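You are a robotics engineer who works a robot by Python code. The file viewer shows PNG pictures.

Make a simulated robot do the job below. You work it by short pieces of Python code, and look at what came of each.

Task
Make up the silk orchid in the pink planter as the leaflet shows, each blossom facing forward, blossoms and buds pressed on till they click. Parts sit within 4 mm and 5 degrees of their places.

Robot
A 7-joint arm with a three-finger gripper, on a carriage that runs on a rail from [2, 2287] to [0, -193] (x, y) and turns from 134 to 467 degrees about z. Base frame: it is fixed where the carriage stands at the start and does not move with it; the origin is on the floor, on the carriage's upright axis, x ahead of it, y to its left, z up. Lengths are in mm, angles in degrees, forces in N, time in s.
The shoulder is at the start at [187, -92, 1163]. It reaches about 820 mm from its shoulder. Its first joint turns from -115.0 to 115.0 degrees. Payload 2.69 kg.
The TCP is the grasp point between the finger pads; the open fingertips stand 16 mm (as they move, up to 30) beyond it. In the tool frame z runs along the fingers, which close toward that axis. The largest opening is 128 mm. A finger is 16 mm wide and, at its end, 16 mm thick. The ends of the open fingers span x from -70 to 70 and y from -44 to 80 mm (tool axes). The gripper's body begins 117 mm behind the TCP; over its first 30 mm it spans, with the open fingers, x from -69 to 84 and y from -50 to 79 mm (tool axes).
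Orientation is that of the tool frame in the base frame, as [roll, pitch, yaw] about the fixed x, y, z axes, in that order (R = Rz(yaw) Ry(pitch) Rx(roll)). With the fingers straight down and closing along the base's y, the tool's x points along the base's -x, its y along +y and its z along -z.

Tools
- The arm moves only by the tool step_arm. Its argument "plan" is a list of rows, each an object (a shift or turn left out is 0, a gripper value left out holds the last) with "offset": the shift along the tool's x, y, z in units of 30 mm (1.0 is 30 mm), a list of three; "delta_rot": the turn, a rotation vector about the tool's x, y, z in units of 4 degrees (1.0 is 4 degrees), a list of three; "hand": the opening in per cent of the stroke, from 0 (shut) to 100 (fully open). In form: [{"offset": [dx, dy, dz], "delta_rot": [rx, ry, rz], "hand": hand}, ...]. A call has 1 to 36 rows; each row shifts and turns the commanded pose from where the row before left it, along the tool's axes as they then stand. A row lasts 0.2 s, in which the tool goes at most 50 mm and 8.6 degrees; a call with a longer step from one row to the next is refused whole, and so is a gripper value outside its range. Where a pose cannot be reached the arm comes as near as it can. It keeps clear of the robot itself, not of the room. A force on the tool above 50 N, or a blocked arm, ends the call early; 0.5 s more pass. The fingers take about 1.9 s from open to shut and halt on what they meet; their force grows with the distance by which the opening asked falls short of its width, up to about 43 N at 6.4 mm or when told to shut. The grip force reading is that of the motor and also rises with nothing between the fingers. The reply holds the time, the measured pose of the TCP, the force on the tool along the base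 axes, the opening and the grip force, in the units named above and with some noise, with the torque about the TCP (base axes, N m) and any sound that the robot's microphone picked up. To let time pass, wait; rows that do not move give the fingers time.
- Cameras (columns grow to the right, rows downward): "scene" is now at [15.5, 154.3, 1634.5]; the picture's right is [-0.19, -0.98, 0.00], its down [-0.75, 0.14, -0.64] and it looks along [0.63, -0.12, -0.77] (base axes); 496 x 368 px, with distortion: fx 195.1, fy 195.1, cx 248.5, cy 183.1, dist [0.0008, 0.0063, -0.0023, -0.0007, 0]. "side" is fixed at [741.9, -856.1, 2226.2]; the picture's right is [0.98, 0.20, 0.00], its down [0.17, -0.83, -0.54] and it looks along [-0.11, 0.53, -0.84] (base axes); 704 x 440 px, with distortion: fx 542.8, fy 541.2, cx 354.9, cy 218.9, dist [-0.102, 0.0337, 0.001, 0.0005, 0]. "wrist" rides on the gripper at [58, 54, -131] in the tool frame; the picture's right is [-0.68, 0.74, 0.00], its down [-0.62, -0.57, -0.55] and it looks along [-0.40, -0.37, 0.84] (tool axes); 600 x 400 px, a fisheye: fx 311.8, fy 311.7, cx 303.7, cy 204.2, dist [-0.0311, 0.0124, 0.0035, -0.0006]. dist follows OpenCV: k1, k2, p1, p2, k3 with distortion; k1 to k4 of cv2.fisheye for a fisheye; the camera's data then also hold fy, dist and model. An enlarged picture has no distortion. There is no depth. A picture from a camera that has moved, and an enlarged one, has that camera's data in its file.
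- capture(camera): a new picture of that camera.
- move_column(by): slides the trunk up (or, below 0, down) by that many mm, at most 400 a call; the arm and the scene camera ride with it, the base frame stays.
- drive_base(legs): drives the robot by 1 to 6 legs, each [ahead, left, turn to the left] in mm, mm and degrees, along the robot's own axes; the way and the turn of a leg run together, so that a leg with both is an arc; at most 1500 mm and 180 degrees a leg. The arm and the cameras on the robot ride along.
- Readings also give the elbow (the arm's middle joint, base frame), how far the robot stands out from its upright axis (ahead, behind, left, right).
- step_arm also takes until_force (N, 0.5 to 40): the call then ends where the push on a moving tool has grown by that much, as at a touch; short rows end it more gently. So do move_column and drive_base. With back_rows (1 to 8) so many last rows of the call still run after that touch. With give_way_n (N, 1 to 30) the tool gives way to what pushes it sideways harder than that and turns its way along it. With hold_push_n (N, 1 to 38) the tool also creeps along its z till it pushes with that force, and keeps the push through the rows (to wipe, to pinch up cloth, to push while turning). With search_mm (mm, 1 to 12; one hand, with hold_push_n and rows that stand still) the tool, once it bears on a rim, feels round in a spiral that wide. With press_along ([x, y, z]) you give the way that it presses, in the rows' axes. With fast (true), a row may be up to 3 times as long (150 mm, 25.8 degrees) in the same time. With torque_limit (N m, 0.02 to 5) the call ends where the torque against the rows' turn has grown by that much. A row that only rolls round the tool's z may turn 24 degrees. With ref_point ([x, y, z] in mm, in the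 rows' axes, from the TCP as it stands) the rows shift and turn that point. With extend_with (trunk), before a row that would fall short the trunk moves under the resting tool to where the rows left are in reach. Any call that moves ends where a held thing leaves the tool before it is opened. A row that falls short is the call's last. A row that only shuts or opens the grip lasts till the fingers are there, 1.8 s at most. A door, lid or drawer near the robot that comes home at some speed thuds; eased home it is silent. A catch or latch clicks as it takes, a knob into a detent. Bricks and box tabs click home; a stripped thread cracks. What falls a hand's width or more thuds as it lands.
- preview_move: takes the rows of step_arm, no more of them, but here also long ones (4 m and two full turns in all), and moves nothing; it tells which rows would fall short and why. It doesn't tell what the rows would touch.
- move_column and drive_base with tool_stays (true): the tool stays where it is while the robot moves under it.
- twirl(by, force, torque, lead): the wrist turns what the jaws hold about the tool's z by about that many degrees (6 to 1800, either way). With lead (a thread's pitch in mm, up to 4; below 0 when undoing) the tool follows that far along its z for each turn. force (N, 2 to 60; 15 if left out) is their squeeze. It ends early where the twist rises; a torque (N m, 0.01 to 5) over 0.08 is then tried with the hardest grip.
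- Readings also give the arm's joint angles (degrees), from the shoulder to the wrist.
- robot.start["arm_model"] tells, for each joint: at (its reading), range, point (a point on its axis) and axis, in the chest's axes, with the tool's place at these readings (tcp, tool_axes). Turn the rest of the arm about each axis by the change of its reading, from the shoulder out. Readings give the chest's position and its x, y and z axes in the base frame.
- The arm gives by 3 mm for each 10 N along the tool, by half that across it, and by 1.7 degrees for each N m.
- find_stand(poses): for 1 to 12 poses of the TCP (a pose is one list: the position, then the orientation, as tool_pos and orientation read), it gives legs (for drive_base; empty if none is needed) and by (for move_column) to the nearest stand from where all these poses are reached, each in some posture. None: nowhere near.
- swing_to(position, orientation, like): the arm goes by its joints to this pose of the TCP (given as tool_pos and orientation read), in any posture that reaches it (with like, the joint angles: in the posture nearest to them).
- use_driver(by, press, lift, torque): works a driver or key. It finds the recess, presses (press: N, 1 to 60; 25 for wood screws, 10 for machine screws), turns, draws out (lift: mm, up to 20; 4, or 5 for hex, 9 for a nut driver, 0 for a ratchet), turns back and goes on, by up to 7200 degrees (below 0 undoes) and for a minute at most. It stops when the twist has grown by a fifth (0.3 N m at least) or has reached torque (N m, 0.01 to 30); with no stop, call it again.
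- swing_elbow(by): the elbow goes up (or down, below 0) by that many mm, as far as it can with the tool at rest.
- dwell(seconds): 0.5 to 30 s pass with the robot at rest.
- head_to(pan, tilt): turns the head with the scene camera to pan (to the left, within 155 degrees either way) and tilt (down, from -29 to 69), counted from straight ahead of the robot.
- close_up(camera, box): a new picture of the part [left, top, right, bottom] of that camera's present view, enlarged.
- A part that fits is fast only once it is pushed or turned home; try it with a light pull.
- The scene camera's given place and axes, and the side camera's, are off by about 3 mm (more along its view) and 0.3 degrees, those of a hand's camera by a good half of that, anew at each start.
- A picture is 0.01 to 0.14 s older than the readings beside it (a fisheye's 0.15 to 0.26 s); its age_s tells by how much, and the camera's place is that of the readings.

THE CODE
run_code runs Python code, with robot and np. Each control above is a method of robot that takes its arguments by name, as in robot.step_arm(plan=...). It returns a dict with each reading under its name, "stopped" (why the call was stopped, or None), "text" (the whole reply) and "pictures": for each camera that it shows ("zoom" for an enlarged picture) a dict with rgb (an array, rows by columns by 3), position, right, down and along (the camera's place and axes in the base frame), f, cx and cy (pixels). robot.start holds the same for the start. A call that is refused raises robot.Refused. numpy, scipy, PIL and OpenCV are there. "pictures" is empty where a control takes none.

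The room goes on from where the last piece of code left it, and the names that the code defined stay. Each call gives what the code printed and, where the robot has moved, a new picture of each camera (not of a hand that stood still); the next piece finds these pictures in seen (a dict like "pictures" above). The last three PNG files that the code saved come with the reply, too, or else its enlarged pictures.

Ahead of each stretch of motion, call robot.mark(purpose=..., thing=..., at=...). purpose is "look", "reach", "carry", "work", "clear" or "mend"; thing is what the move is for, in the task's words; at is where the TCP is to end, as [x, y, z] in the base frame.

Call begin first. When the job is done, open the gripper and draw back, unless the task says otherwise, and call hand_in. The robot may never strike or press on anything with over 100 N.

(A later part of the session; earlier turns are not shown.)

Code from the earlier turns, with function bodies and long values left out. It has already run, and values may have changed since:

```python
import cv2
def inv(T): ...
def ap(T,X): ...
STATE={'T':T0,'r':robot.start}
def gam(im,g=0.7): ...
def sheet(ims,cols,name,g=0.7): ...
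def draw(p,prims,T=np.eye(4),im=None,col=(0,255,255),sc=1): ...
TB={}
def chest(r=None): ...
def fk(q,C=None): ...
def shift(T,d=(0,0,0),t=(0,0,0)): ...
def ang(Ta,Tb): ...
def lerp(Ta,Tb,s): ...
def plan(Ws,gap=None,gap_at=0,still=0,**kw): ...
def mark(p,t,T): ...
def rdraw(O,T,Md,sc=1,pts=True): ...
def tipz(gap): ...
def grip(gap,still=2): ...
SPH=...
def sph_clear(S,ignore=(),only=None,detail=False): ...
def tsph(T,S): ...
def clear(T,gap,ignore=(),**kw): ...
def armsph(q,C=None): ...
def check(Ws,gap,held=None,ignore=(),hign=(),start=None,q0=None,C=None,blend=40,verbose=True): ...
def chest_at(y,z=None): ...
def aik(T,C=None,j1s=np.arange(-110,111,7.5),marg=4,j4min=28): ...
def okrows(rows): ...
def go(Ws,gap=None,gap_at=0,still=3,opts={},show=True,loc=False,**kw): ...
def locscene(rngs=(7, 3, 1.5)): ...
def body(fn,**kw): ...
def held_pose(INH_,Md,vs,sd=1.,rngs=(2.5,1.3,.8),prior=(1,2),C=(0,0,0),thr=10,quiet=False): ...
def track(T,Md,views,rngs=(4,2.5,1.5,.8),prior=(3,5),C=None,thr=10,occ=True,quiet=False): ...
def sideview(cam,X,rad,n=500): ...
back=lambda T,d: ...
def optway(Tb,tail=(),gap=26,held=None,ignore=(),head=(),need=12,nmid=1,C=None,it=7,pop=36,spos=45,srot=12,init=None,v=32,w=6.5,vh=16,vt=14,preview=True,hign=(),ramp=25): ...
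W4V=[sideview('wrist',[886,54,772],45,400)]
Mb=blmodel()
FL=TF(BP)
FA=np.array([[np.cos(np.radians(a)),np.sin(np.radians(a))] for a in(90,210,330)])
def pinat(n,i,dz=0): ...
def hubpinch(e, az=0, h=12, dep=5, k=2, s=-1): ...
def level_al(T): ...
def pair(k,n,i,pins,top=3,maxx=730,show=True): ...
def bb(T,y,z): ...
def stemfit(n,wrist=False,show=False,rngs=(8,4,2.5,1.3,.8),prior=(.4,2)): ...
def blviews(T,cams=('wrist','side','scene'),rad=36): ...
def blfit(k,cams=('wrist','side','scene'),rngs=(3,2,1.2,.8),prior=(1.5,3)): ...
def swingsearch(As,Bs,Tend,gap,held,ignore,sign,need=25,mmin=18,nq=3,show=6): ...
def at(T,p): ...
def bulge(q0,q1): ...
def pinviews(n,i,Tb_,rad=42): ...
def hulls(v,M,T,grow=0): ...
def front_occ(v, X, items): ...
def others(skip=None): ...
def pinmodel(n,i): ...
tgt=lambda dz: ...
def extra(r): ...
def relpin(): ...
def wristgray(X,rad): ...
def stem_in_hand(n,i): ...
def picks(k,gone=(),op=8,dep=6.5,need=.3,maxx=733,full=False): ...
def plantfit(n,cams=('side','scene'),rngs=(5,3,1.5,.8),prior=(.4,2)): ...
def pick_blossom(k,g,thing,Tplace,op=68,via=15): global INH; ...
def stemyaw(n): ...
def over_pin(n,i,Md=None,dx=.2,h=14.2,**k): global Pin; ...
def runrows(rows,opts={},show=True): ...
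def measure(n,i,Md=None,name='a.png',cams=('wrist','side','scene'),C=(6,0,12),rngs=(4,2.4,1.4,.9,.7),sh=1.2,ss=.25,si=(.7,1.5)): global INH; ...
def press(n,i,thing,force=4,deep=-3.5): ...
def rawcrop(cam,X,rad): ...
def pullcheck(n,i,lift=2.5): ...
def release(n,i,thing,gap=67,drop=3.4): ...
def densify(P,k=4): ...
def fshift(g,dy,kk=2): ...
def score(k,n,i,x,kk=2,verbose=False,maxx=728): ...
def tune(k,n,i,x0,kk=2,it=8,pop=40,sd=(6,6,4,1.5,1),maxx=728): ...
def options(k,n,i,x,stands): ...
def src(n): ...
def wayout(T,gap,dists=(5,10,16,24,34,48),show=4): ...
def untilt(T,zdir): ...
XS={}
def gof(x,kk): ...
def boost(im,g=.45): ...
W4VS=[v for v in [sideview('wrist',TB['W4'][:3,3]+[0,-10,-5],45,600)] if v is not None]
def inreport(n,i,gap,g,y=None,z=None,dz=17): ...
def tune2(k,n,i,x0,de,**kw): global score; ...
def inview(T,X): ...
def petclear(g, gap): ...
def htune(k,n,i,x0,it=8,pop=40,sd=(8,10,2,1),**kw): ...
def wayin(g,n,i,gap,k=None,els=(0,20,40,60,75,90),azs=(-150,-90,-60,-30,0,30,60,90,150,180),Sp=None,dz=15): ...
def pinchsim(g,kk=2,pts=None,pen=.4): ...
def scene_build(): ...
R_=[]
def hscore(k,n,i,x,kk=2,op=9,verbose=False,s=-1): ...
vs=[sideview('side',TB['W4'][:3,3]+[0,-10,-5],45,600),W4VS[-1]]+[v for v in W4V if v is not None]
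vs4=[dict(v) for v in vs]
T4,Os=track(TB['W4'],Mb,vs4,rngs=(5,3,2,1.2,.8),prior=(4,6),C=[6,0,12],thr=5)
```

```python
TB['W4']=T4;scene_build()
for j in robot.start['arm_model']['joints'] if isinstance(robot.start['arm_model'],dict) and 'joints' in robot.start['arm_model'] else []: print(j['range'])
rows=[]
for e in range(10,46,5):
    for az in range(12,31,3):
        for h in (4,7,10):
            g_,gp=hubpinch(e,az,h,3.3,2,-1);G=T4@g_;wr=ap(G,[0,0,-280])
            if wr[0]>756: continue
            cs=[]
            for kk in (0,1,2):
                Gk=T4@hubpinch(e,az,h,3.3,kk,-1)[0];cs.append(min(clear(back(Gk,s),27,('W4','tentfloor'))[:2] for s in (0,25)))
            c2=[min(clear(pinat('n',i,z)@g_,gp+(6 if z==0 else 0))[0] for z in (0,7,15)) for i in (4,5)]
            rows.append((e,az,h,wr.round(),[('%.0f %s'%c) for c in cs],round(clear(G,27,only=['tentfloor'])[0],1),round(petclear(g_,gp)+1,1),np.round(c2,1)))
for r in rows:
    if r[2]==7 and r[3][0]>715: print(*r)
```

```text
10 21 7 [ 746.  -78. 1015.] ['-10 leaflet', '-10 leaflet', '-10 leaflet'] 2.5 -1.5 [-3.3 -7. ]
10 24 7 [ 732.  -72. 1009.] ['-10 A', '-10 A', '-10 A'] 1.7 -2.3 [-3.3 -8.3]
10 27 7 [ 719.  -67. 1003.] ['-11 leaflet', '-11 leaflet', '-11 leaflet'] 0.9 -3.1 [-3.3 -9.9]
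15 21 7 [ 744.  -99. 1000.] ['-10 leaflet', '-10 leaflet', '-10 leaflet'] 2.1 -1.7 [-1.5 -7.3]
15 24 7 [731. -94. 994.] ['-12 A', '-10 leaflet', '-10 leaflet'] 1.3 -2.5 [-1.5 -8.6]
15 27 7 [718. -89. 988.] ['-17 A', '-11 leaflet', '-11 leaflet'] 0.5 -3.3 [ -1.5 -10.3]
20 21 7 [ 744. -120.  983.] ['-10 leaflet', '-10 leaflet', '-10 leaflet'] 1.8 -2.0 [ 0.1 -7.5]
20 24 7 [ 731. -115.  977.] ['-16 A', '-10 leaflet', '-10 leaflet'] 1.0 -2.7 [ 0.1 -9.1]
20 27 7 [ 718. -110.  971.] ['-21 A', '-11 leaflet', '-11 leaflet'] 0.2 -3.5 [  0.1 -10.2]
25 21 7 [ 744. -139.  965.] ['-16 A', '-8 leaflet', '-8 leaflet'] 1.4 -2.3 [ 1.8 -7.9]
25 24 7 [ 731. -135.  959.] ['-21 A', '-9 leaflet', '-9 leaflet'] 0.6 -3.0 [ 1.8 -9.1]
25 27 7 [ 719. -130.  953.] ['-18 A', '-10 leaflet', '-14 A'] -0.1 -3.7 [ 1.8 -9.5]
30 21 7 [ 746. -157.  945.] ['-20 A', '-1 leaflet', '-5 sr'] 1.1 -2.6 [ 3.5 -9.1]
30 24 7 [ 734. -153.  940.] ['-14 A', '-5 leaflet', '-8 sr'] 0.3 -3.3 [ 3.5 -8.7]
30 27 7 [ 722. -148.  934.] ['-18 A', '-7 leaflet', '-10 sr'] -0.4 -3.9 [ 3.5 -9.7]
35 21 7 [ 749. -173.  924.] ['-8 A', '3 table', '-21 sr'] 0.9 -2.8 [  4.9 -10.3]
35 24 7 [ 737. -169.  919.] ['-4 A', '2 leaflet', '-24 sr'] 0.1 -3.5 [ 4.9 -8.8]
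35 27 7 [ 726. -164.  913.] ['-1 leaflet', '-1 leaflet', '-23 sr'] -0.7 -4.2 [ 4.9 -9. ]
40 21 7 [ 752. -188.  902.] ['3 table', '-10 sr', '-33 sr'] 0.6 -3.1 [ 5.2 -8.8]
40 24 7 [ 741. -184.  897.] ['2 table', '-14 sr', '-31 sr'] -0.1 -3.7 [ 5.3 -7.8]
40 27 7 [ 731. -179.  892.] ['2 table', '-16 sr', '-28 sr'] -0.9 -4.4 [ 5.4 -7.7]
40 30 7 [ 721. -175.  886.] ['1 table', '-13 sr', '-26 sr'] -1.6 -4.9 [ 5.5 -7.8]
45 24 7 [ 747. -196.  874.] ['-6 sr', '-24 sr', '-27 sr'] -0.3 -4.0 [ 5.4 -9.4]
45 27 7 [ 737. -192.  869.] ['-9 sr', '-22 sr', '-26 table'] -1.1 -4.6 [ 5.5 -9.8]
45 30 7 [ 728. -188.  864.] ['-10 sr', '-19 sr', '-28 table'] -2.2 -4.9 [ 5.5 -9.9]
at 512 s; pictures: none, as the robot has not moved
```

```python
xh=XS['W3h',1,5]
print(STATE['r']['joint angles'])
for nm,gf in (('hub',lambda kk:hubpinch(*xh,kk,1)[0]),('rim',lambda kk:gof(R_[0][1],kk))):
    for kk in (0,1,2):
        g_=gf(kk);gp=26 if nm=='hub' else 67;print(nm,kk,'turn',round(ang(STATE['T'],TB['W3']@g_)),clear(TB['W3']@g_,gp,('W3',),detail=True),clear(pinat('n',5)@g_,gp-2,detail=True))
        for st in ((-175,1092),(-60,1092)):
            print('    ',st,'pick',bb(TB['W3']@g_,*st));print('                 place',bb(pinat('n',5,10)@g_,*st))
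```

```text
[-32.8, 32.0, 53.8, 86.9, -112.3, 121.5, -19.5]
hub 0 turn 153 {'teal': 11.0, 'br': 13.4, 'peg02': 3.7} {'stem_n': 2.7}
     (-175, 1092) pick [(44, [65, -90, 60, 103, -73, 70, -123]), (42, [-70, 91, 60, 102, 100, -55, 86])]
                 place [(32, [75, -90, 41, 115, 89, 103, -102]), (30, [75, -90, 41, 115, -27, -103, 142])]
     (-60, 1092) pick [(43, [-55, 92, 62, 97, -119, 48, -125]), (46, [-50, 87, 61, 101, 83, -49, 85])]
                 place [(32, [80, -76, 41, 114, 67, 112, -104]), (25, [70, -65, 39, 121, -40, -115, 147])]
hub 1 turn 48 {'teal': 11.0, 'br': 13.4, 'peg02': 3.7} {'stem_n': 2.7}
     (-175, 1092) pick [(44, [65, -90, 60, 103, -73, 70, -3]), (30, [-55, 76, 57, 114, 93, -57, -142])]
                 place [(32, [75, -90, 41, 115, 89, 103, 18]), (32, [75, -90, 41, 115, -27, -103, -98])]
     (-60, 1092) pick [(43, [-55, 92, 62, 97, -119, 48, -5]), (31, [60, -66, 57, 116, 119, -61, -138])]
                 place [(32, [80, -76, 41, 114, 67, 112, 16]), (32, [80, -76, 41, 114, -40, -112, -90])]
hub 2 turn 94 {'teal': 11.0, 'br': 13.4, 'peg02': 3.7} {'stem_n': 2.7}
     (-175, 1092) pick [(44, [65, -90, 60, 103, -73, 70, 117]), (42, [-70, 91, 60, 102, 100, -55, -34])]
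                 place [(32, [75, -90, 41, 115, 89, 103, 138]), (32, [75, -90, 41, 115, -27, -103, 22])]
     (-60, 1092) pick [(43, [-55, 92, 62, 97, -119, 48, 115]), (46, [-50, 87, 61, 101, 83, -49, -35])]
                 place [(32, [80, -76, 41, 114, 67, 112, 136]), (32, [80, -76, 41, 114, -40, -112, 30])]
rim 0 turn 99 {'table': 1.5, 'teal': 1.3, 'br': 9.1, 'peg02': 4.5} {'stem_n': 6.0}
     (-175, 1092) pick [(37, [-35, 97, 46, 110, 42, 30, -109]), (37, [-35, 97, 46, 110, -122, -30, 86])]
                 place [(39, [-55, 71, 28, 72, -2, 122, 133]), (46, [50, -70, 28, 72, -110, -88, 46])]
     (-60, 1092) pick [(51, [-15, 84, 52, 94, 25, 42, -104]), (38, [0, 68, 47, 107, -126, -34, 87])]
                 place [(38, [-25, 51, 22, 83, -8, 126, 120]), (46, [60, -66, 28, 72, -105, -101, 41])]
rim 1 turn 164 {'table': 1.5, 'teal': 1.3, 'br': 9.1, 'peg02': 4.5} {'stem_n': 6.0}
     (-175, 1092) pick [(37, [-35, 97, 46, 110, 42, 30, 11]), (28, [-45, 106, 49, 102, -128, -34, -144])]
                 place [(46, [50, -70, 28, 72, 18, 88, -65]), (24, [-20, 26, 13, 95, -106, -103, 148])]
     (-60, 1092) pick [(51, [-15, 84, 52, 94, 25, 42, 16]), (30, [-15, 84, 52, 94, -133, -42, -142])]
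                 place [(46, [60, -66, 28, 72, 12, 101, -81]), (27, [-5, 24, 15, 93, -104, -115, 145])]
rim 2 turn 119 {'table': 1.5, 'teal': 1.3, 'br': 9.1, 'peg02': 4.5} {'stem_n': 6.0}
     (-175, 1092) pick [(37, [-35, 97, 46, 110, 42, 30, 131]), (37, [-35, 97, 46, 110, -122, -30, -34])]
                 place [(46, [50, -70, 28, 72, 18, 88, 55]), (46, [50, -70, 28, 72, -110, -88, -74])]
     (-60, 1092) pick [(40, [0, 68, 47, 107, 36, 34, 130]), (38, [0, 68, 47, 107, -126, -34, -33])]
                 place [(46, [60, -66, 28, 72, 12, 101, 39]), (46, [60, -66, 28, 72, -105, -101, -79])]
at 512 s; pictures: none, as the robot has not moved
```

```python
gb,gph=hubpinch(*xh,1,1);G=TB['W3']@gb;T0=STATE['T'].copy();T1=shift(T0,np.array([.34,.94,.05])*42)
print(G[:3,3],G[:3,2],back(G,60)[:3,3])
Tn_=at(lerp(T0,G,.9),[415,125,1000]);Tm_=at(lerp(T0,Tn_,.5),[470,135,1035])
W1=[T1,Tm_,Tn_];a1=dict(v=[14,28,30],w=7,blend=[14,60]);q=check(W1,[67,67,45,26],blend=a1['blend']);print(okrows(plan(W1,26,1.2,**a1)))
print([('%.0f %s'%clear(shift(Tn_,[0,-s,0]),26)[:2]) for s in range(0,430,50)])
print([('%.0f %s'%sph_clear(armsph(q,chest_at(254-s)))[:2]) for s in range(0,430,50)])
check([back(G,70),back(G,30)],26,start=shift(Tn_,[0,-425,0]),q0=q,C=chest_at(-171),blend=30)
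```

```text
[ 455.45 -383.2   815.72] [-0.02 -0.78 -0.63] [ 456.71 -336.64  853.55]
  leg 0 {'hand': (3.3, 'n3', 0.0)}
  leg 1 {'hand': (22.9, 'n3', 1.46)}
  leg 2 {'hand': (35.3, 'n3', 2.01)}
  ik err 0.2 q [-46.  48.  18. 136. -91.  69. -13.]
(True, 'every row is in reach')
['87 n3', '60 n3', '48 n3', '41 n3', '25 n3', '33 n3', '53 stem_n', '60 stem_n', '81 stem_n']
['275 stem_n', '228 stem_n', '183 stem_n', '140 stem_n', '102 stem_n', '73 stem_n', '62 stem_n', '70 stem_n', '90 stem_n']
  leg 0 {'hand': (39.0, 'peg02', 0.93)}
  leg 1 {'hand': (5.6, 'peg02', 1.85)}
  ik err 0.1 q [ -40.   53.   52.  127. -117.   59.   17.]
at 512 s; pictures: scene, wrist, side
```

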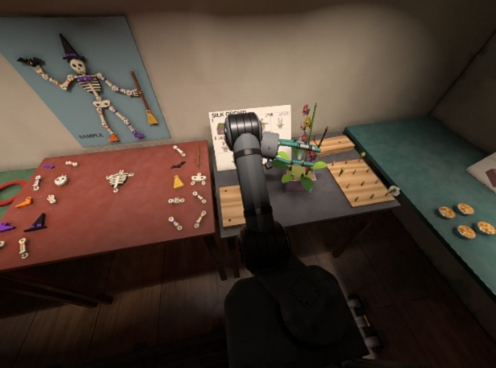

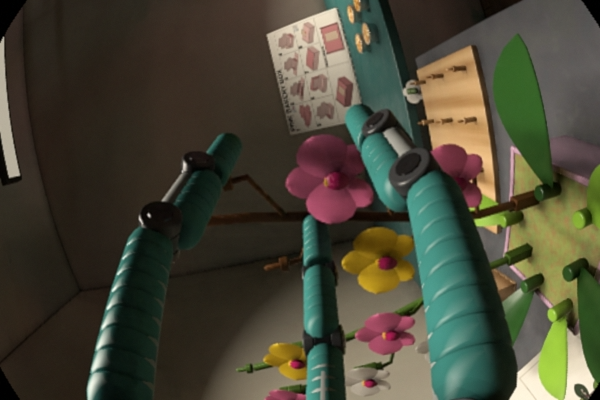

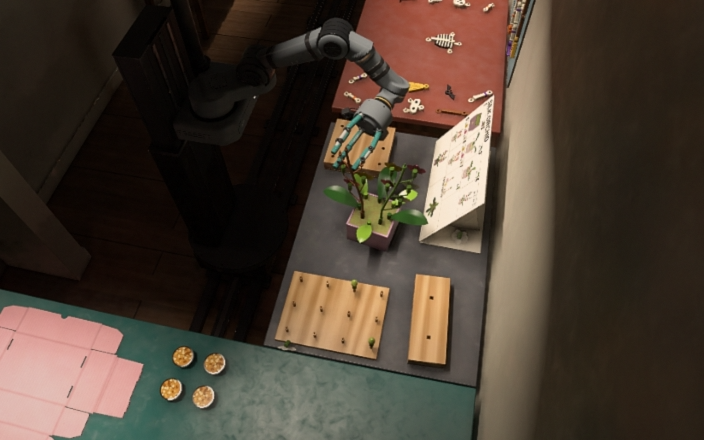

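```python
Tn_=at(Tn_,[402,125,1000]);W1=[T1,Tm_,Tn_]
mark('reach','white blossom',G)
go(W1,gap=26.5,gap_at=1.2,still=0,**a1)
q=np.array(STATE['r']['joint angles']);C=chest();gp=STATE['r']['finger_gap']
cl=[min(clear(shift(STATE['T'],[0,-s,0]),gp)[0],sph_clear(armsph(q,chest_at(C[1,3]-s)))[0]) for s in range(0,430,25)];print(np.round(cl),STATE['r']['stands out'])
if min(cl)>30:
    body(robot.drive_base,legs=[[0,-420,0]]);locscene()
    W=[shift(back(G,75),[0,0,5]),shift(back(G,50),[0,0,2])];check(W,26.5,blend=20)
    go(W,v=[30,14],w=7,blend=20,loc=True)
    ims=blfit('W3')+plantfit('n');sheet([cv2.resize(m,(400,400)) for m in ims],5,'a.png')
```

```text
t 515.1 pos [403.6, 125.3, 996.7] F [-0.2, 0.0, -0.4] M [-0.02, -0.01, 0.01] gap 26.7 gf 0.0 q [-45, 46, 17, 140, -92, 69, -10] 
   pose [402.18 125.09 999.18] err [ 0.18  0.09 -0.82] [-0.16  0.06 -0.04]
[ 95.  82.  72.  68.  60.  56.  53.  46.  37.  38.  43.  55.  62.  65.  72.  80.  91. 106.] [480.0, 218.0, 2244.0, 657.0]
t 518.0 pos [400.8, -300.1, 996.6] F [0.0, 0.1, 0.9] M [-0.02, 0.0, 0.02] gap 26.7 gf 0.0 q [-45, 46, 17, 139, -92, 69, -10] 
   chest [-0.4, -169.5, 1094.2] base [-0.6, -168.5, -0.7] 
   head camera offset [ 0.64 -0.44  0.86 -0.    0.06  0.04] med 0.2 325
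  leg 0 {}
  leg 1 {'hand': (9.8, 'peg02', 2.0)}
  ik err 0.1 q [ -39.   49.   49.  129. -113.   59.   15.]
t 520.4 pos [456.8, -343.7, 848.8] F [-0.18, 0.1, -0.13] M [-0.01, -0.02, 0.01] gap 26.7 gf 0.0 q [-41, 51, 49, 128, -113, 59, 14] 
   seen: shift [-1.18  0.47 -0.15] [ 0.12  0.11 -0.14] sd [0.34 0.27 0.51] n 83 / 83 br:48 sr:35
   pose [ 455.25 -343.76  848.86] err [-1.25  0.63 -0.38] [ 0.1   0.13 -0.18]
W3 moved [ 0.23  0.13 -0.24] [ 0.4 -0.   0.1]
n foot-hole [ -0.04  -0.93 -36.31] rot err [-1.6  -0.77  1.89]
   n 1 on pin [ 1.2 -0.8  0.7] rot to stem [ 0.2 -1.3 -1.7] to planter [-0.9  0.1  0.2] [83, 71]
   n 2 on pin [-0.5 -0.8  1.1] rot to stem [ 0.1 -1.6 -1.8] to planter [-1.  -0.1  0.1] [103, 46]
   n 3 on pin [ 1.3 -0.6  0.7] rot to stem [ 0.7 -1.5 -1.1] to planter [-0.4 -0.   0.8] [87, 73]
at 520 s; pictures: scene, wrist, side, z.png, a.png
```

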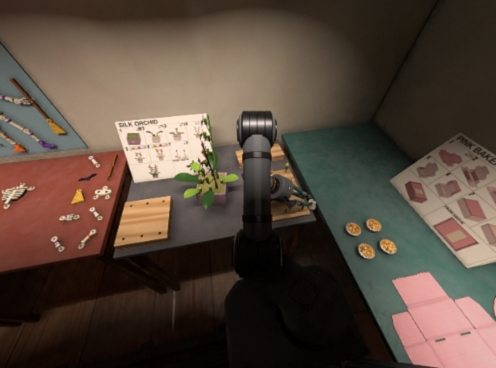

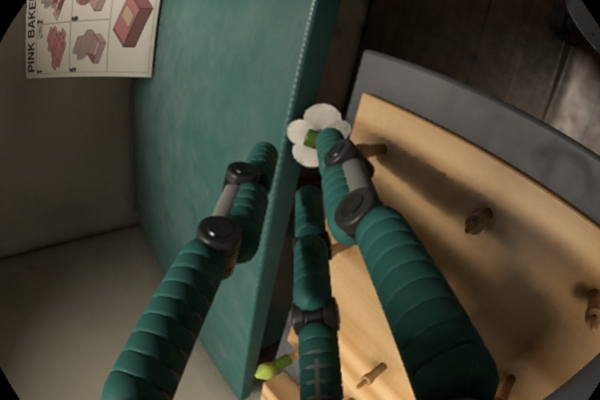

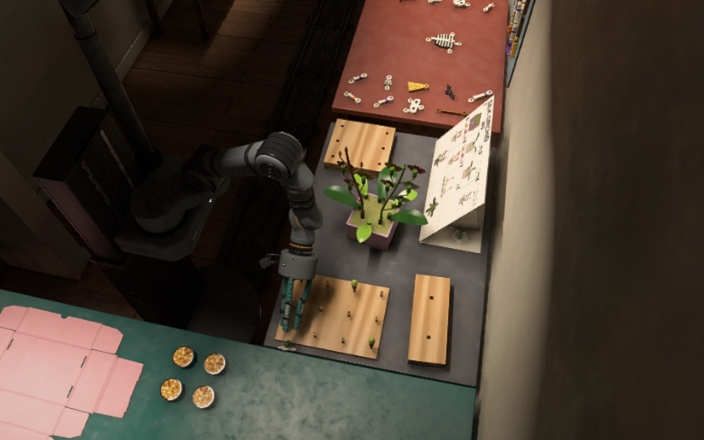

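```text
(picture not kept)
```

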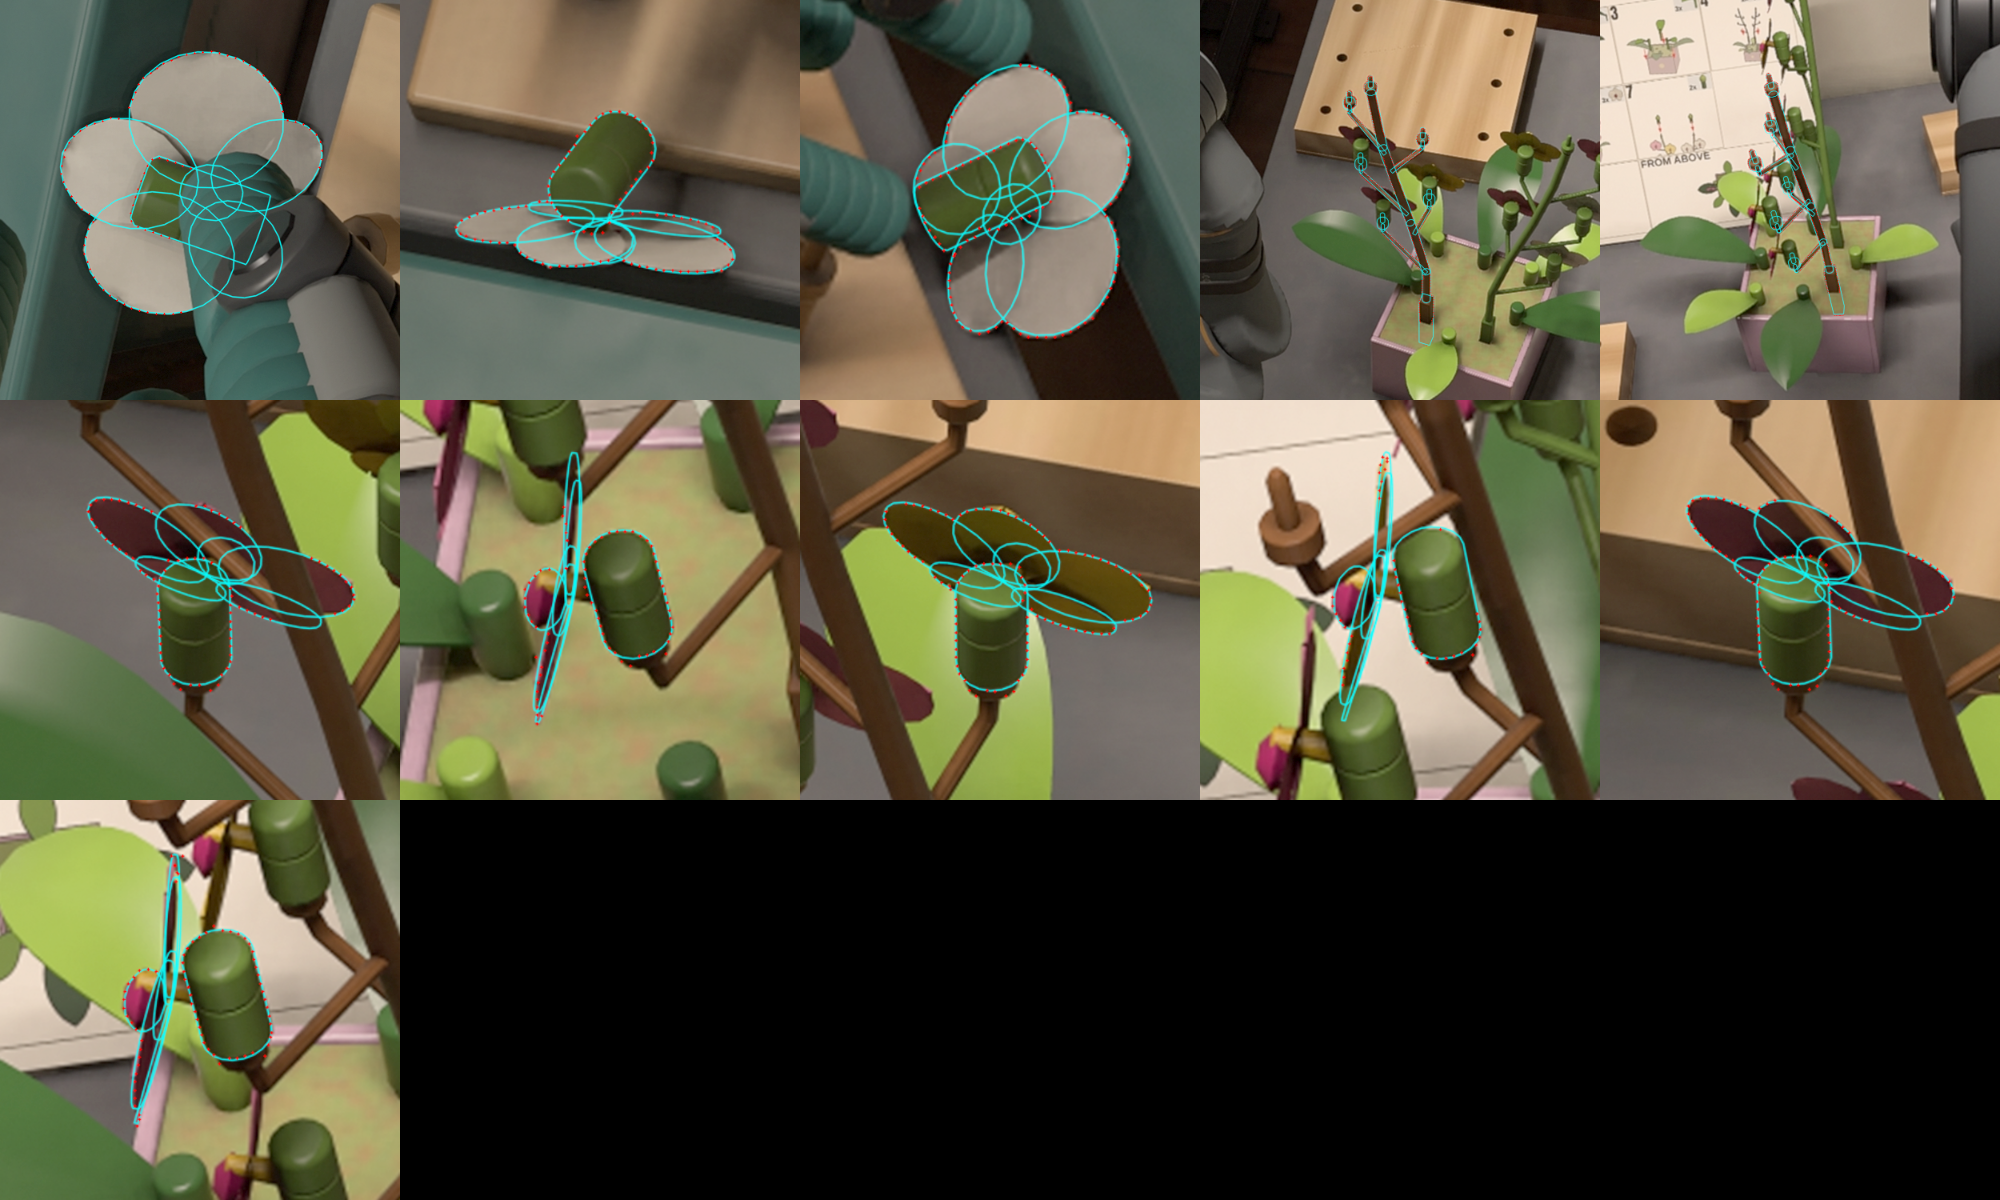

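```python
hscore('W3','n',5,xh,1,verbose=True,s=1);G=TB['W3']@gb
print([(s,'%.1f %s'%clear(back(G,s),26.7,('W3',))[:2]) for s in (0,6,12,20,30,40)])
r=go([shift(back(G,30),[0,0,1]),back(G,12)],v=12,still=2,blend=6,opts={'until_force':3},loc=True)
I_=inv(STATE['T'])@TB['W3'];vs=blviews(TB['W3'])
I1,ims=held_pose(I_,Mb,vs,C=[9,0,12],rngs=(3,2,1.2,.8),prior=(1.5,2),sd=.7);sheet([cv2.resize(i,(600,600)) for i in ims],3,'a.png')
print((inv(gb)@np.eye(4))[:3,3].round(1),I1[:3,3].round(1),I_[:3,3].round(1))
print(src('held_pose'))
```

```text
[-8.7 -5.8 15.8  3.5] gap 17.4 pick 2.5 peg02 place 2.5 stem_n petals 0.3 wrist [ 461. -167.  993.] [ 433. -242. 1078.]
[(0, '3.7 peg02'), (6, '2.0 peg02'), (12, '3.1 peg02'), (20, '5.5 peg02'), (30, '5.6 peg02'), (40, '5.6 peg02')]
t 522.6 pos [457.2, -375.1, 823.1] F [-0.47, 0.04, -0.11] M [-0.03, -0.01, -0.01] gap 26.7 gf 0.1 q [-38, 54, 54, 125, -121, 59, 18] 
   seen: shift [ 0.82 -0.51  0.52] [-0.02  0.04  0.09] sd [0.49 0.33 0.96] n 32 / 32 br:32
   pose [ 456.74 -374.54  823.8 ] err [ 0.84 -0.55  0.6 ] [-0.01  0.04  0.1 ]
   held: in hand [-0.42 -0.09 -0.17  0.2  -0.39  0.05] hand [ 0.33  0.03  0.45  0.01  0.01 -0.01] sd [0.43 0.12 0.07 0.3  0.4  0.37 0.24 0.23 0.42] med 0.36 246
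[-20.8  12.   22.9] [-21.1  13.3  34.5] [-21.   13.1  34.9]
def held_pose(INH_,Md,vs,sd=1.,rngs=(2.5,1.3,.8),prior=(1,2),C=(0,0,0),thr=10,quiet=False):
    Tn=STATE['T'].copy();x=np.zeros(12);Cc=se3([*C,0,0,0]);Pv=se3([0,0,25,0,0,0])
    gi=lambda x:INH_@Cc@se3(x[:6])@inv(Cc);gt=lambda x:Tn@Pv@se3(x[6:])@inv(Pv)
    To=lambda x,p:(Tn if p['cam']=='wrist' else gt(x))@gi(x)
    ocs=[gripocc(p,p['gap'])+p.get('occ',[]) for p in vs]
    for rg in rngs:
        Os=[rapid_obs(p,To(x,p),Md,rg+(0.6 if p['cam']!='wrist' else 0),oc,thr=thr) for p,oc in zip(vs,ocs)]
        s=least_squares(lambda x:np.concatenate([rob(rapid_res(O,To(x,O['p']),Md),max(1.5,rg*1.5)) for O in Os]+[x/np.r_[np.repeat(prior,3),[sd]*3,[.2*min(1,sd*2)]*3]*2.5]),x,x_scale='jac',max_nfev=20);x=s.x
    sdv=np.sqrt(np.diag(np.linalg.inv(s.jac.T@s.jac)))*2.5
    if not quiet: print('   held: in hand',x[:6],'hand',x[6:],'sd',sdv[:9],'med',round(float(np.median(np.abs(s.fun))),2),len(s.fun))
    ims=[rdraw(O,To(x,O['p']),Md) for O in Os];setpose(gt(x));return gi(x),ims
at 523 s; pictures: scene, wrist, side, z.png, a.png
```

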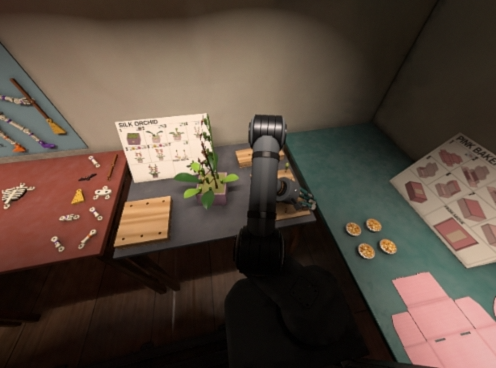

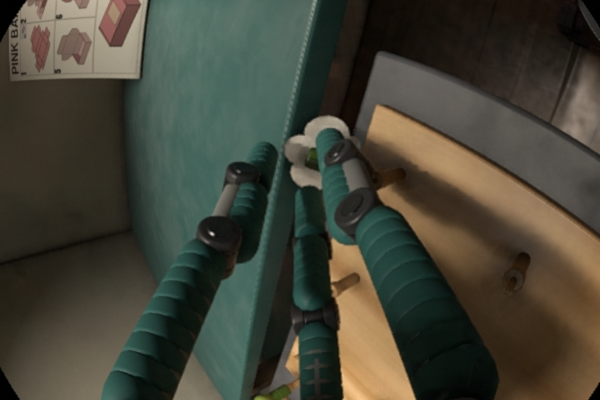

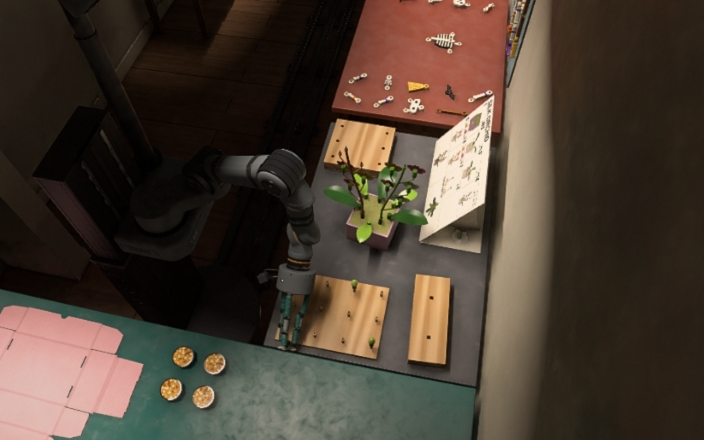

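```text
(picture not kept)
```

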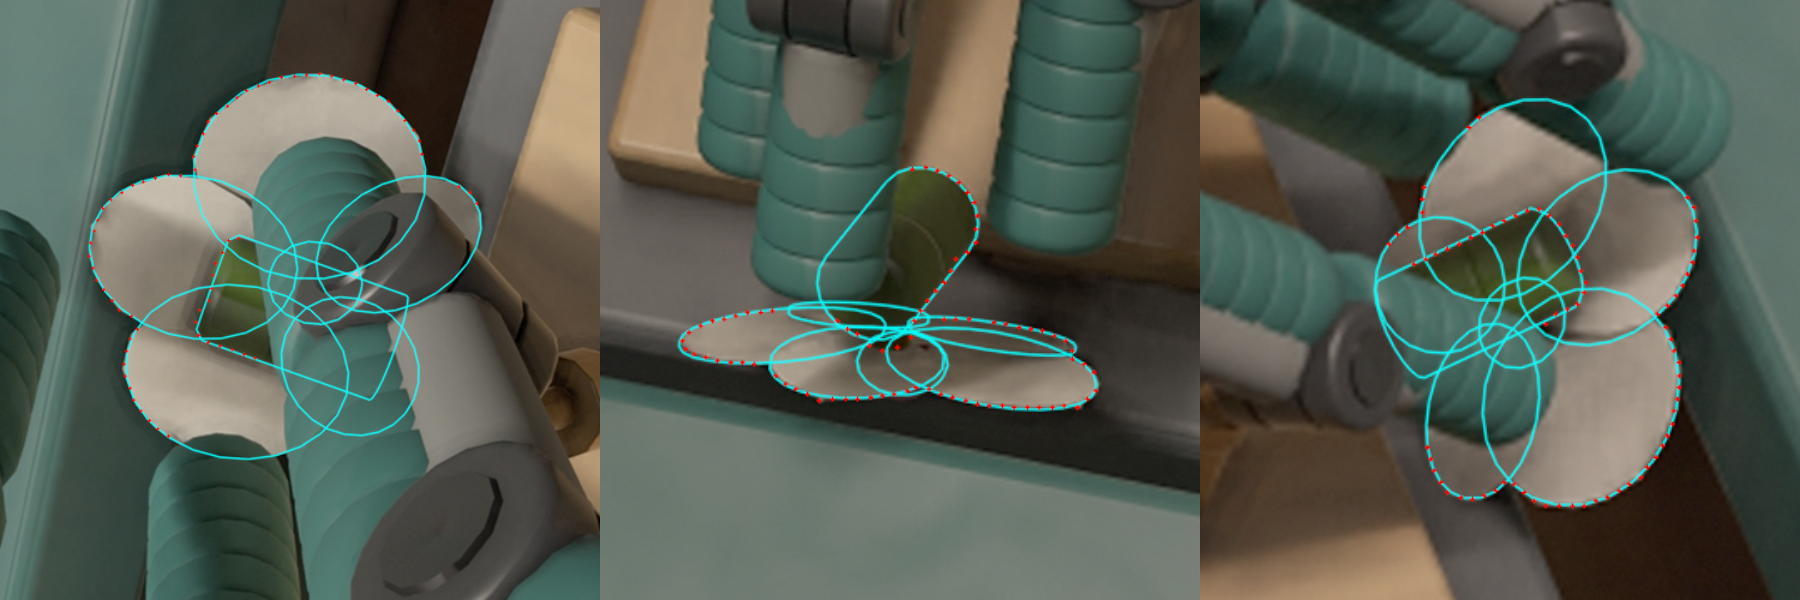

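```python
TB['W3']=STATE['T']@I1;scene_build();G=back(TB['W3']@gb,-.5)
r=go([shift(back(G,6),[0,0,.8]),G],v=6,still=1,blend=3,opts={'until_force':2.5})
mark('carry','white blossom',pinat('n',5)@gb);grip(11,3)
INH=inv(STATE['T'])@TB['W3'];vs=blviews(STATE['T']@INH)
INH,ims=held_pose(INH,Mb,vs,C=[0,0,12],rngs=(3,2,1.3,.8),prior=(2,5),sd=.7);sheet([cv2.resize(i,(600,600)) for i in ims],3,'a.png')
def hubrep(INH,kk):
    gp=STATE['r']['finger_gap'];pr={2:(0,2),0:(1,2),1:(0,1)}[kk];o=[];a=INH[:3,3];h=INH[:3,2]
    for j in pr:
        c=np.r_[FA[j][:2]*(gp/2+8),0];z=np.array([0,0,1.]);M=np.c_[z,-h];t=np.linalg.lstsq(M,a-c,rcond=None)[0];o.append((round(tipz(gp)-t[0],1),round(t[1],1),round(np.linalg.norm(c+z*t[0]-a-h*t[1]),1)))
    f=-INH[2,:3];print('   (depth, height on hub, axis distance) per finger',o,'e',round(np.degrees(np.arcsin(f[2])),1),'az',round(np.degrees(np.arctan2(-f[1],-f[0])),1))
hubrep(INH,1)
```

```text
t 524.0 pos [456.4, -383.6, 815.4] F [-0.2, -0.4, 0.8] M [0.01, 0.02, 0.01] gap 26.7 gf 0.0 q [-38, 55, 56, 124, -123, 60, 20] 
   pose [ 455.28 -383.53  815.24] err [ 0.01  0.01 -0.  ] [-0.01 -0.01 -0.01]
t 525.5 pos [457.6, -381.6, 815.8] F [0.02, 0.36, -0.1] M [-0.03, 0.0, 0.03] gap 16.8 gf 25.7 q [-38, 55, 56, 124, -123, 60, 20] 
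   held: in hand [ 0.19 -0.44  0.05  0.18 -0.12 -0.24] hand [ 0.27 -0.24 -0.22  0.03 -0.01 -0.01] sd [0.48 0.14 0.11 0.31 0.48 0.47 0.29 0.25 0.48] med 0.42 170
   (depth, height on hub, axis distance) per finger [(np.float64(3.7), np.float64(15.9), np.float64(13.7)), (np.float64(3.7), np.float64(15.9), np.float64(14.7))] e -8.6 az -5.5
at 526 s; pictures: scene, wrist, side, z.png, a.png
```

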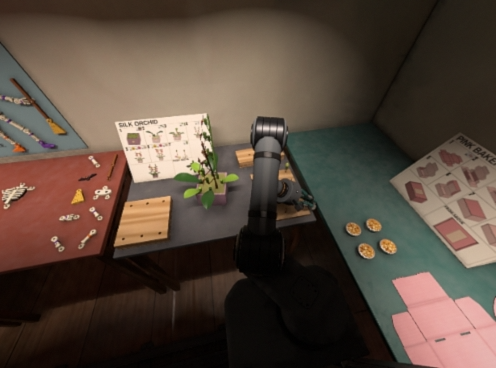

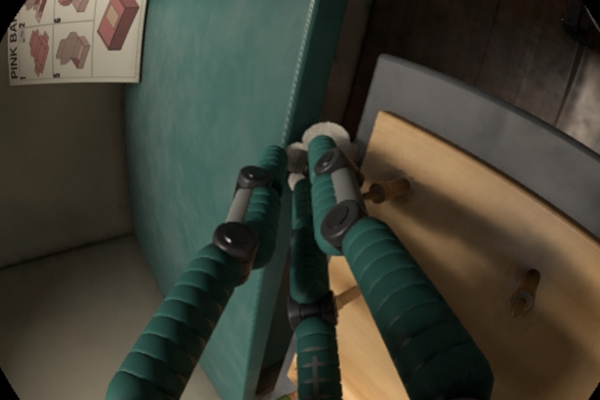

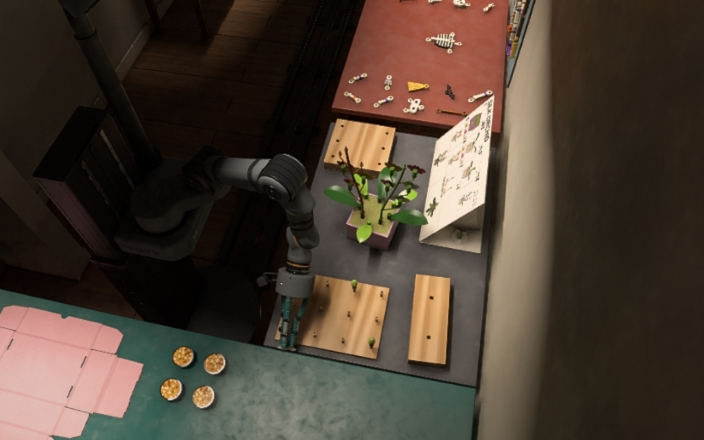

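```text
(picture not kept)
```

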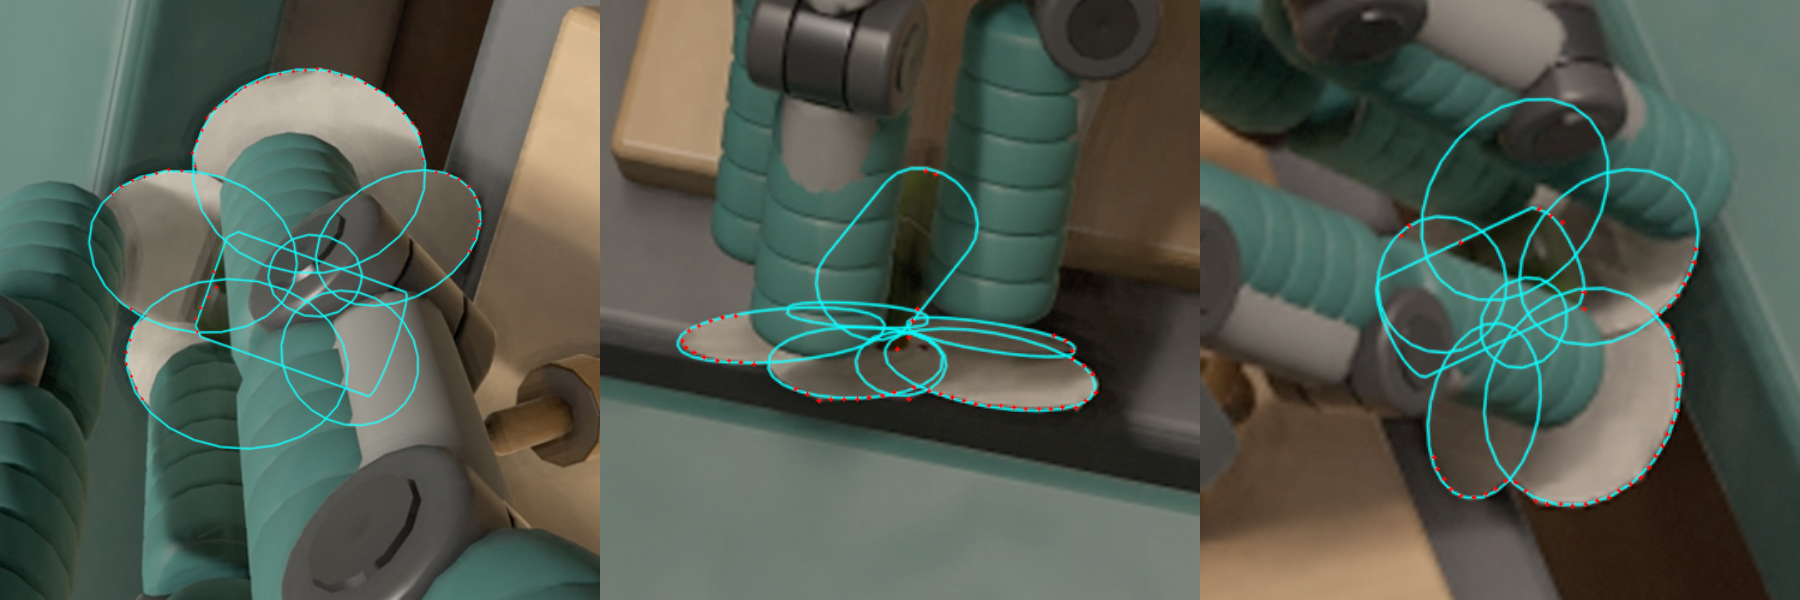

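```python
TW3=TB.pop('W3');scene_build();held=tsph(INH,SPH['bl']);g=inv(INH);T0=STATE['T'].copy()
for d in ([0,0,1],[0,.15,1],[0,.3,1],[.15,.2,1]): 
    d=np.array(d)/np.linalg.norm(d);print(d.round(2),[(round(clear(shift(T0,d*s),17)[0],1),round(sph_clear(tsph(shift(T0,d*s),held))[0],1)) for s in (0,4,8,14,22,35,60)])
w,Ph=inreport('n',5,17,g)
for dd in ([-.7,0,.7],[-.8,-.3,.5],[-.5,-.3,.8],[-.9,-.2,.3]):
    dd=np.array(dd)/np.linalg.norm(dd);print(dd.round(2),[('%.1f'%clear(shift(Ph,dd*s),17)[0],'%.1f'%sph_clear(tsph(shift(Ph,dd*s),held))[0]) for s in (0,5,10,16,24,35,50)])
```

```text
[0. 0. 1.] [(np.float64(2.8), np.float64(2.5)), (np.float64(4.3), np.float64(6.5)), (np.float64(6.7), np.float64(6.7)), (np.float64(11.2), np.float64(9.2)), (np.float64(18.0), np.float64(11.3)), (np.float64(30.1), np.float64(16.6)), (np.float64(52.7), np.float64(37.6))]
[0.   0.15 0.99] [(np.float64(2.8), np.float64(2.5)), (np.float64(3.9), np.float64(6.1)), (np.float64(5.9), np.float64(5.5)), (np.float64(10.1), np.float64(7.6)), (np.float64(16.8), np.float64(14.0)), (np.float64(28.7), np.float64(20.5)), (np.float64(47.9), np.float64(32.8))]
[0.   0.29 0.96] [(np.float64(2.8), np.float64(2.5)), (np.float64(3.4), np.float64(5.5)), (np.float64(5.1), np.float64(4.4)), (np.float64(9.0), np.float64(6.1)), (np.float64(15.5), np.float64(12.6)), (np.float64(27.0), np.float64(23.7)), (np.float64(41.8), np.float64(25.1))]
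[0.15 0.19 0.97] [(np.float64(2.8), np.float64(2.5)), (np.float64(3.4), np.float64(5.9)), (np.float64(5.1), np.float64(5.2)), (np.float64(9.0), np.float64(7.0)), (np.float64(15.5), np.float64(13.3)), (np.float64(27.3), np.float64(21.5)), (np.float64(45.6), np.float64(32.4))]
(np.float64(7.1135443110230785), (40, 90), array([-0.76,  0.15,  0.63]))
   on pin [np.float64(3.8), np.float64(4.2), np.float64(4.7), np.float64(5.4), np.float64(5.2)] open (np.float64(2.8858526335033474), 'stem_n')
   0 [ 507.   27. 1131.] 3.8 stem_n 6.4 stem_n (33, [75, -89, 40, 114, 88, 102, 19])
   8 [ 501.   28. 1136.] 9.1 stem_n 10.6 stem_n (32, [80, -95, 40, 112, 89, 100, 22])
   16 [ 494.   29. 1141.] 14.7 stem_n 15.8 stem_n (32, [80, -95, 39, 113, 89, 100, 22])
   30 [ 484.   31. 1150.] 24.6 stem_n 25.1 stem_n (31, [80, -96, 36, 116, 90, 100, 22])
   50 [ 469.   34. 1162.] 39.4 stem_n 42.4 stem_n (27, [-65, 102, 34, 116, 23, 137, 6])
   70 [ 453.   37. 1175.] 55.8 stem_n 61.1 stem_n (27, [85, -103, 31, 119, 93, 97, 24])
[-0.71  0.    0.71] [('3.8', '6.4'), ('6.6', '9.0'), ('9.4', '12.4'), ('13.1', '14.6'), ('18.5', '19.6'), ('27.1', '28.2'), ('39.0', '40.4')]
[-0.81 -0.3   0.51] [('3.8', '6.4'), ('6.8', '7.9'), ('9.8', '8.8'), ('13.5', '9.0'), ('19.0', '12.7'), ('27.2', '21.1'), ('39.8', '34.6')]
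[-0.51 -0.3   0.81] [('3.8', '6.4'), ('5.1', '9.5'), ('6.5', '10.4'), ('8.7', '12.3'), ('12.3', '17.1'), ('18.6', '19.3'), ('28.6', '25.3')]
[-0.93 -0.21  0.31] [('3.8', '6.4'), ('7.7', '7.0'), ('11.5', '8.8'), ('16.2', '8.4'), ('22.5', '11.1'), ('31.1', '18.8'), ('43.7', '31.8')]
at 526 s; pictures: none, as the robot has not moved
```

```python
din=np.array([-.76,.05,.63]);din/=np.linalg.norm(din);Tf=shift(Ph,din*50);Te=shift(Ph,din*13);T1=shift(T0,[0,5,55])
q0=np.array(STATE['r']['joint angles']);S=[(m,q) for m,q in aik(Tf,chest(),j1s=np.arange(-60,91,15.)) if q[5]>0]
for m,q in sorted(S,key=lambda r:r[1][0]): print(round(m),q.round())
q1=min([q for m,q in S if m>12],key=lambda q:np.abs(q-q0).sum())
for s in (.2,.35,.5,.65,.8):
    T=fk(q0+(q1-q0)*s)[0];print(s,T[:3,3].round(),ap(T,[0,0,-280]).round(),'%.1f %s'%clear(T,17)[:2])
```

```text
27 [-60.  98.  33. 119.  21. 137.   4.]
17 [-45.  83.  28. 130.  22. 133.   0.]
7 [-30.  65.  24. 140.  26. 129.  -3.]
12 [ 60. -76.  26. 135.  87. 106.  11.]
23 [ 75. -92.  31. 124.  90. 101.  19.]
22 [  90. -106.   36.  112.   90.   97.   26.]
0.2 [ 308. -381.  889.] [ 456. -182. 1020.] 68.0 teal
0.35 [ 214. -302.  932.] [ 449. -195. 1041.] 140.5 peg01
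0.5 [ 177. -181.  969.] [ 440. -208. 1061.] 183.9 peg00
0.65 [ 212.  -57. 1008.] [ 428. -219. 1081.] 167.6 n3
0.8 [ 308.   28. 1061.] [ 415. -228. 1101.] 119.0 stem_n
at 526 s; pictures: none, as the robot has not moved
```

```python
Ta_=at(untilt(fk(q0+(q1-q0)*.3)[0],[0,-.35,-1]),[460,-290,960]);Tb2=at(untilt(fk(q0+(q1-q0)*.7)[0],[0,.7,-.75]),[455,-90,1080])
print(ang(T1,Ta_),ang(Ta_,Tb2),ang(Tb2,Tf),ap(Ta_,[0,0,-280]).round(),ap(Tb2,[0,0,-280]).round(),ap(Tf,[0,0,-280]).round())
try:
    W,args=optway(Tf,[Te],17,held,head=[T1],need=26,init=[Ta_,Tb2],w=6,srot=5,spos=20,it=5)
    check(W,17,held,blend=args['blend'])
except RuntimeError as e: print(e)
```

```text
60.875100457082404 118.27814649814552 59.02820639117861 [ 460. -198. 1224.] [ 455. -281. 1285.] [ 395. -239. 1127.]
   way 1 len 1016 pen 0 ('stem_n', np.float64(27.0)) [[454.0, -303.0, 921.0], [482.0, -90.0, 1080.0], [468.0, 29.0, 1163.0]]
  leg 0 {'hand': (2.8, 'peg02', 0.0), 'held': (2.5, 'table', 0.0)}
  leg 1 {'held': (27.7, 'peg02', 1.23)}
  leg 2 {}
  leg 3 {'hand': (35.8, 'stem_n', 3.82), 'held': (25.4, 'stem_n', 3.78)}
  leg 4 {'hand': (12.2, 'stem_n', 5.0), 'held': (13.4, 'stem_n', 5.0)}
  ik err 0.2 q [-48.  83.  36. 122.  26. 132.   2.]
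at 526 s; pictures: scene, wrist, side, z.png
```

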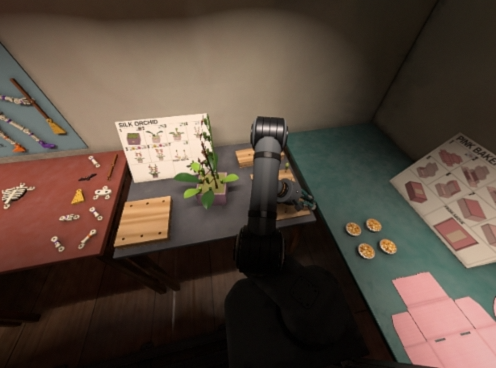

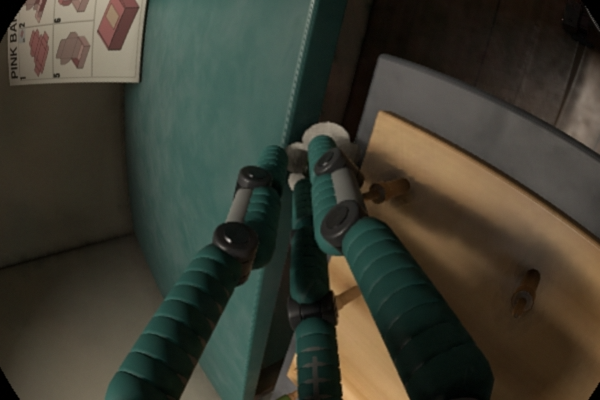

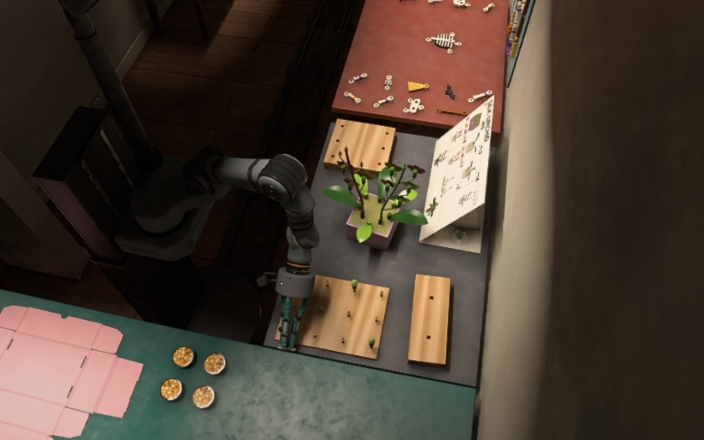

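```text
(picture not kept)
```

```python
r=go([shift(T0,[0,1,22])],v=7,still=1,opts={'until_force':3})
I0=INH.copy();INH,ims=held_pose(INH,Mb,blviews(STATE['T']@INH),C=[0,0,12],rngs=(3,2,1.3,.8),prior=(2,5),sd=.7);sheet([cv2.resize(i,(500,500)) for i in ims],3,'a.png');hubrep(INH,1)
```

```text
t 527.0 pos [455.2, -381.7, 837.2] F [-0.7, 1.2, 0.0] M [-0.02, 0.02, 0.0] gap 16.8 gf 25.9 q [-38, 54, 52, 127, -121, 59, 17] 
   pose [ 455.24 -382.56  837.66] err [-0.12 -0.05  0.03] [-0.   -0.01 -0.  ]
   held: in hand [ 0.38  0.06 -0.09  0.01 -0.01 -0.01] hand [ 0.38  0.67  0.26  0.02 -0.   -0.02] sd [0.47 0.14 0.11 0.32 0.48 0.47 0.28 0.25 0.47] med 0.38 173
   (depth, height on hub, axis distance) per finger [(np.float64(3.3), np.float64(16.1), np.float64(13.8)), (np.float64(3.3), np.float64(16.0), np.float64(14.6))] e -8.6 az -5.5
at 527 s; pictures: scene, wrist, side, z.png, a.png
```

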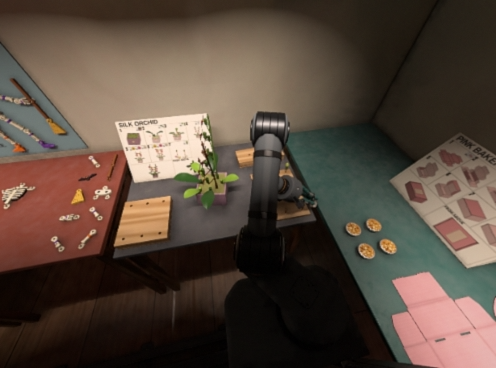

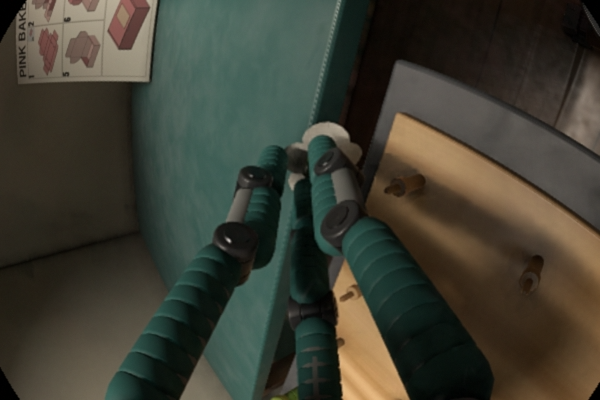

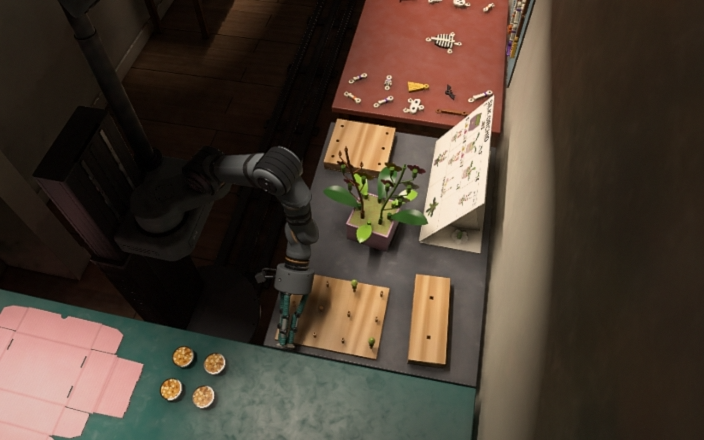

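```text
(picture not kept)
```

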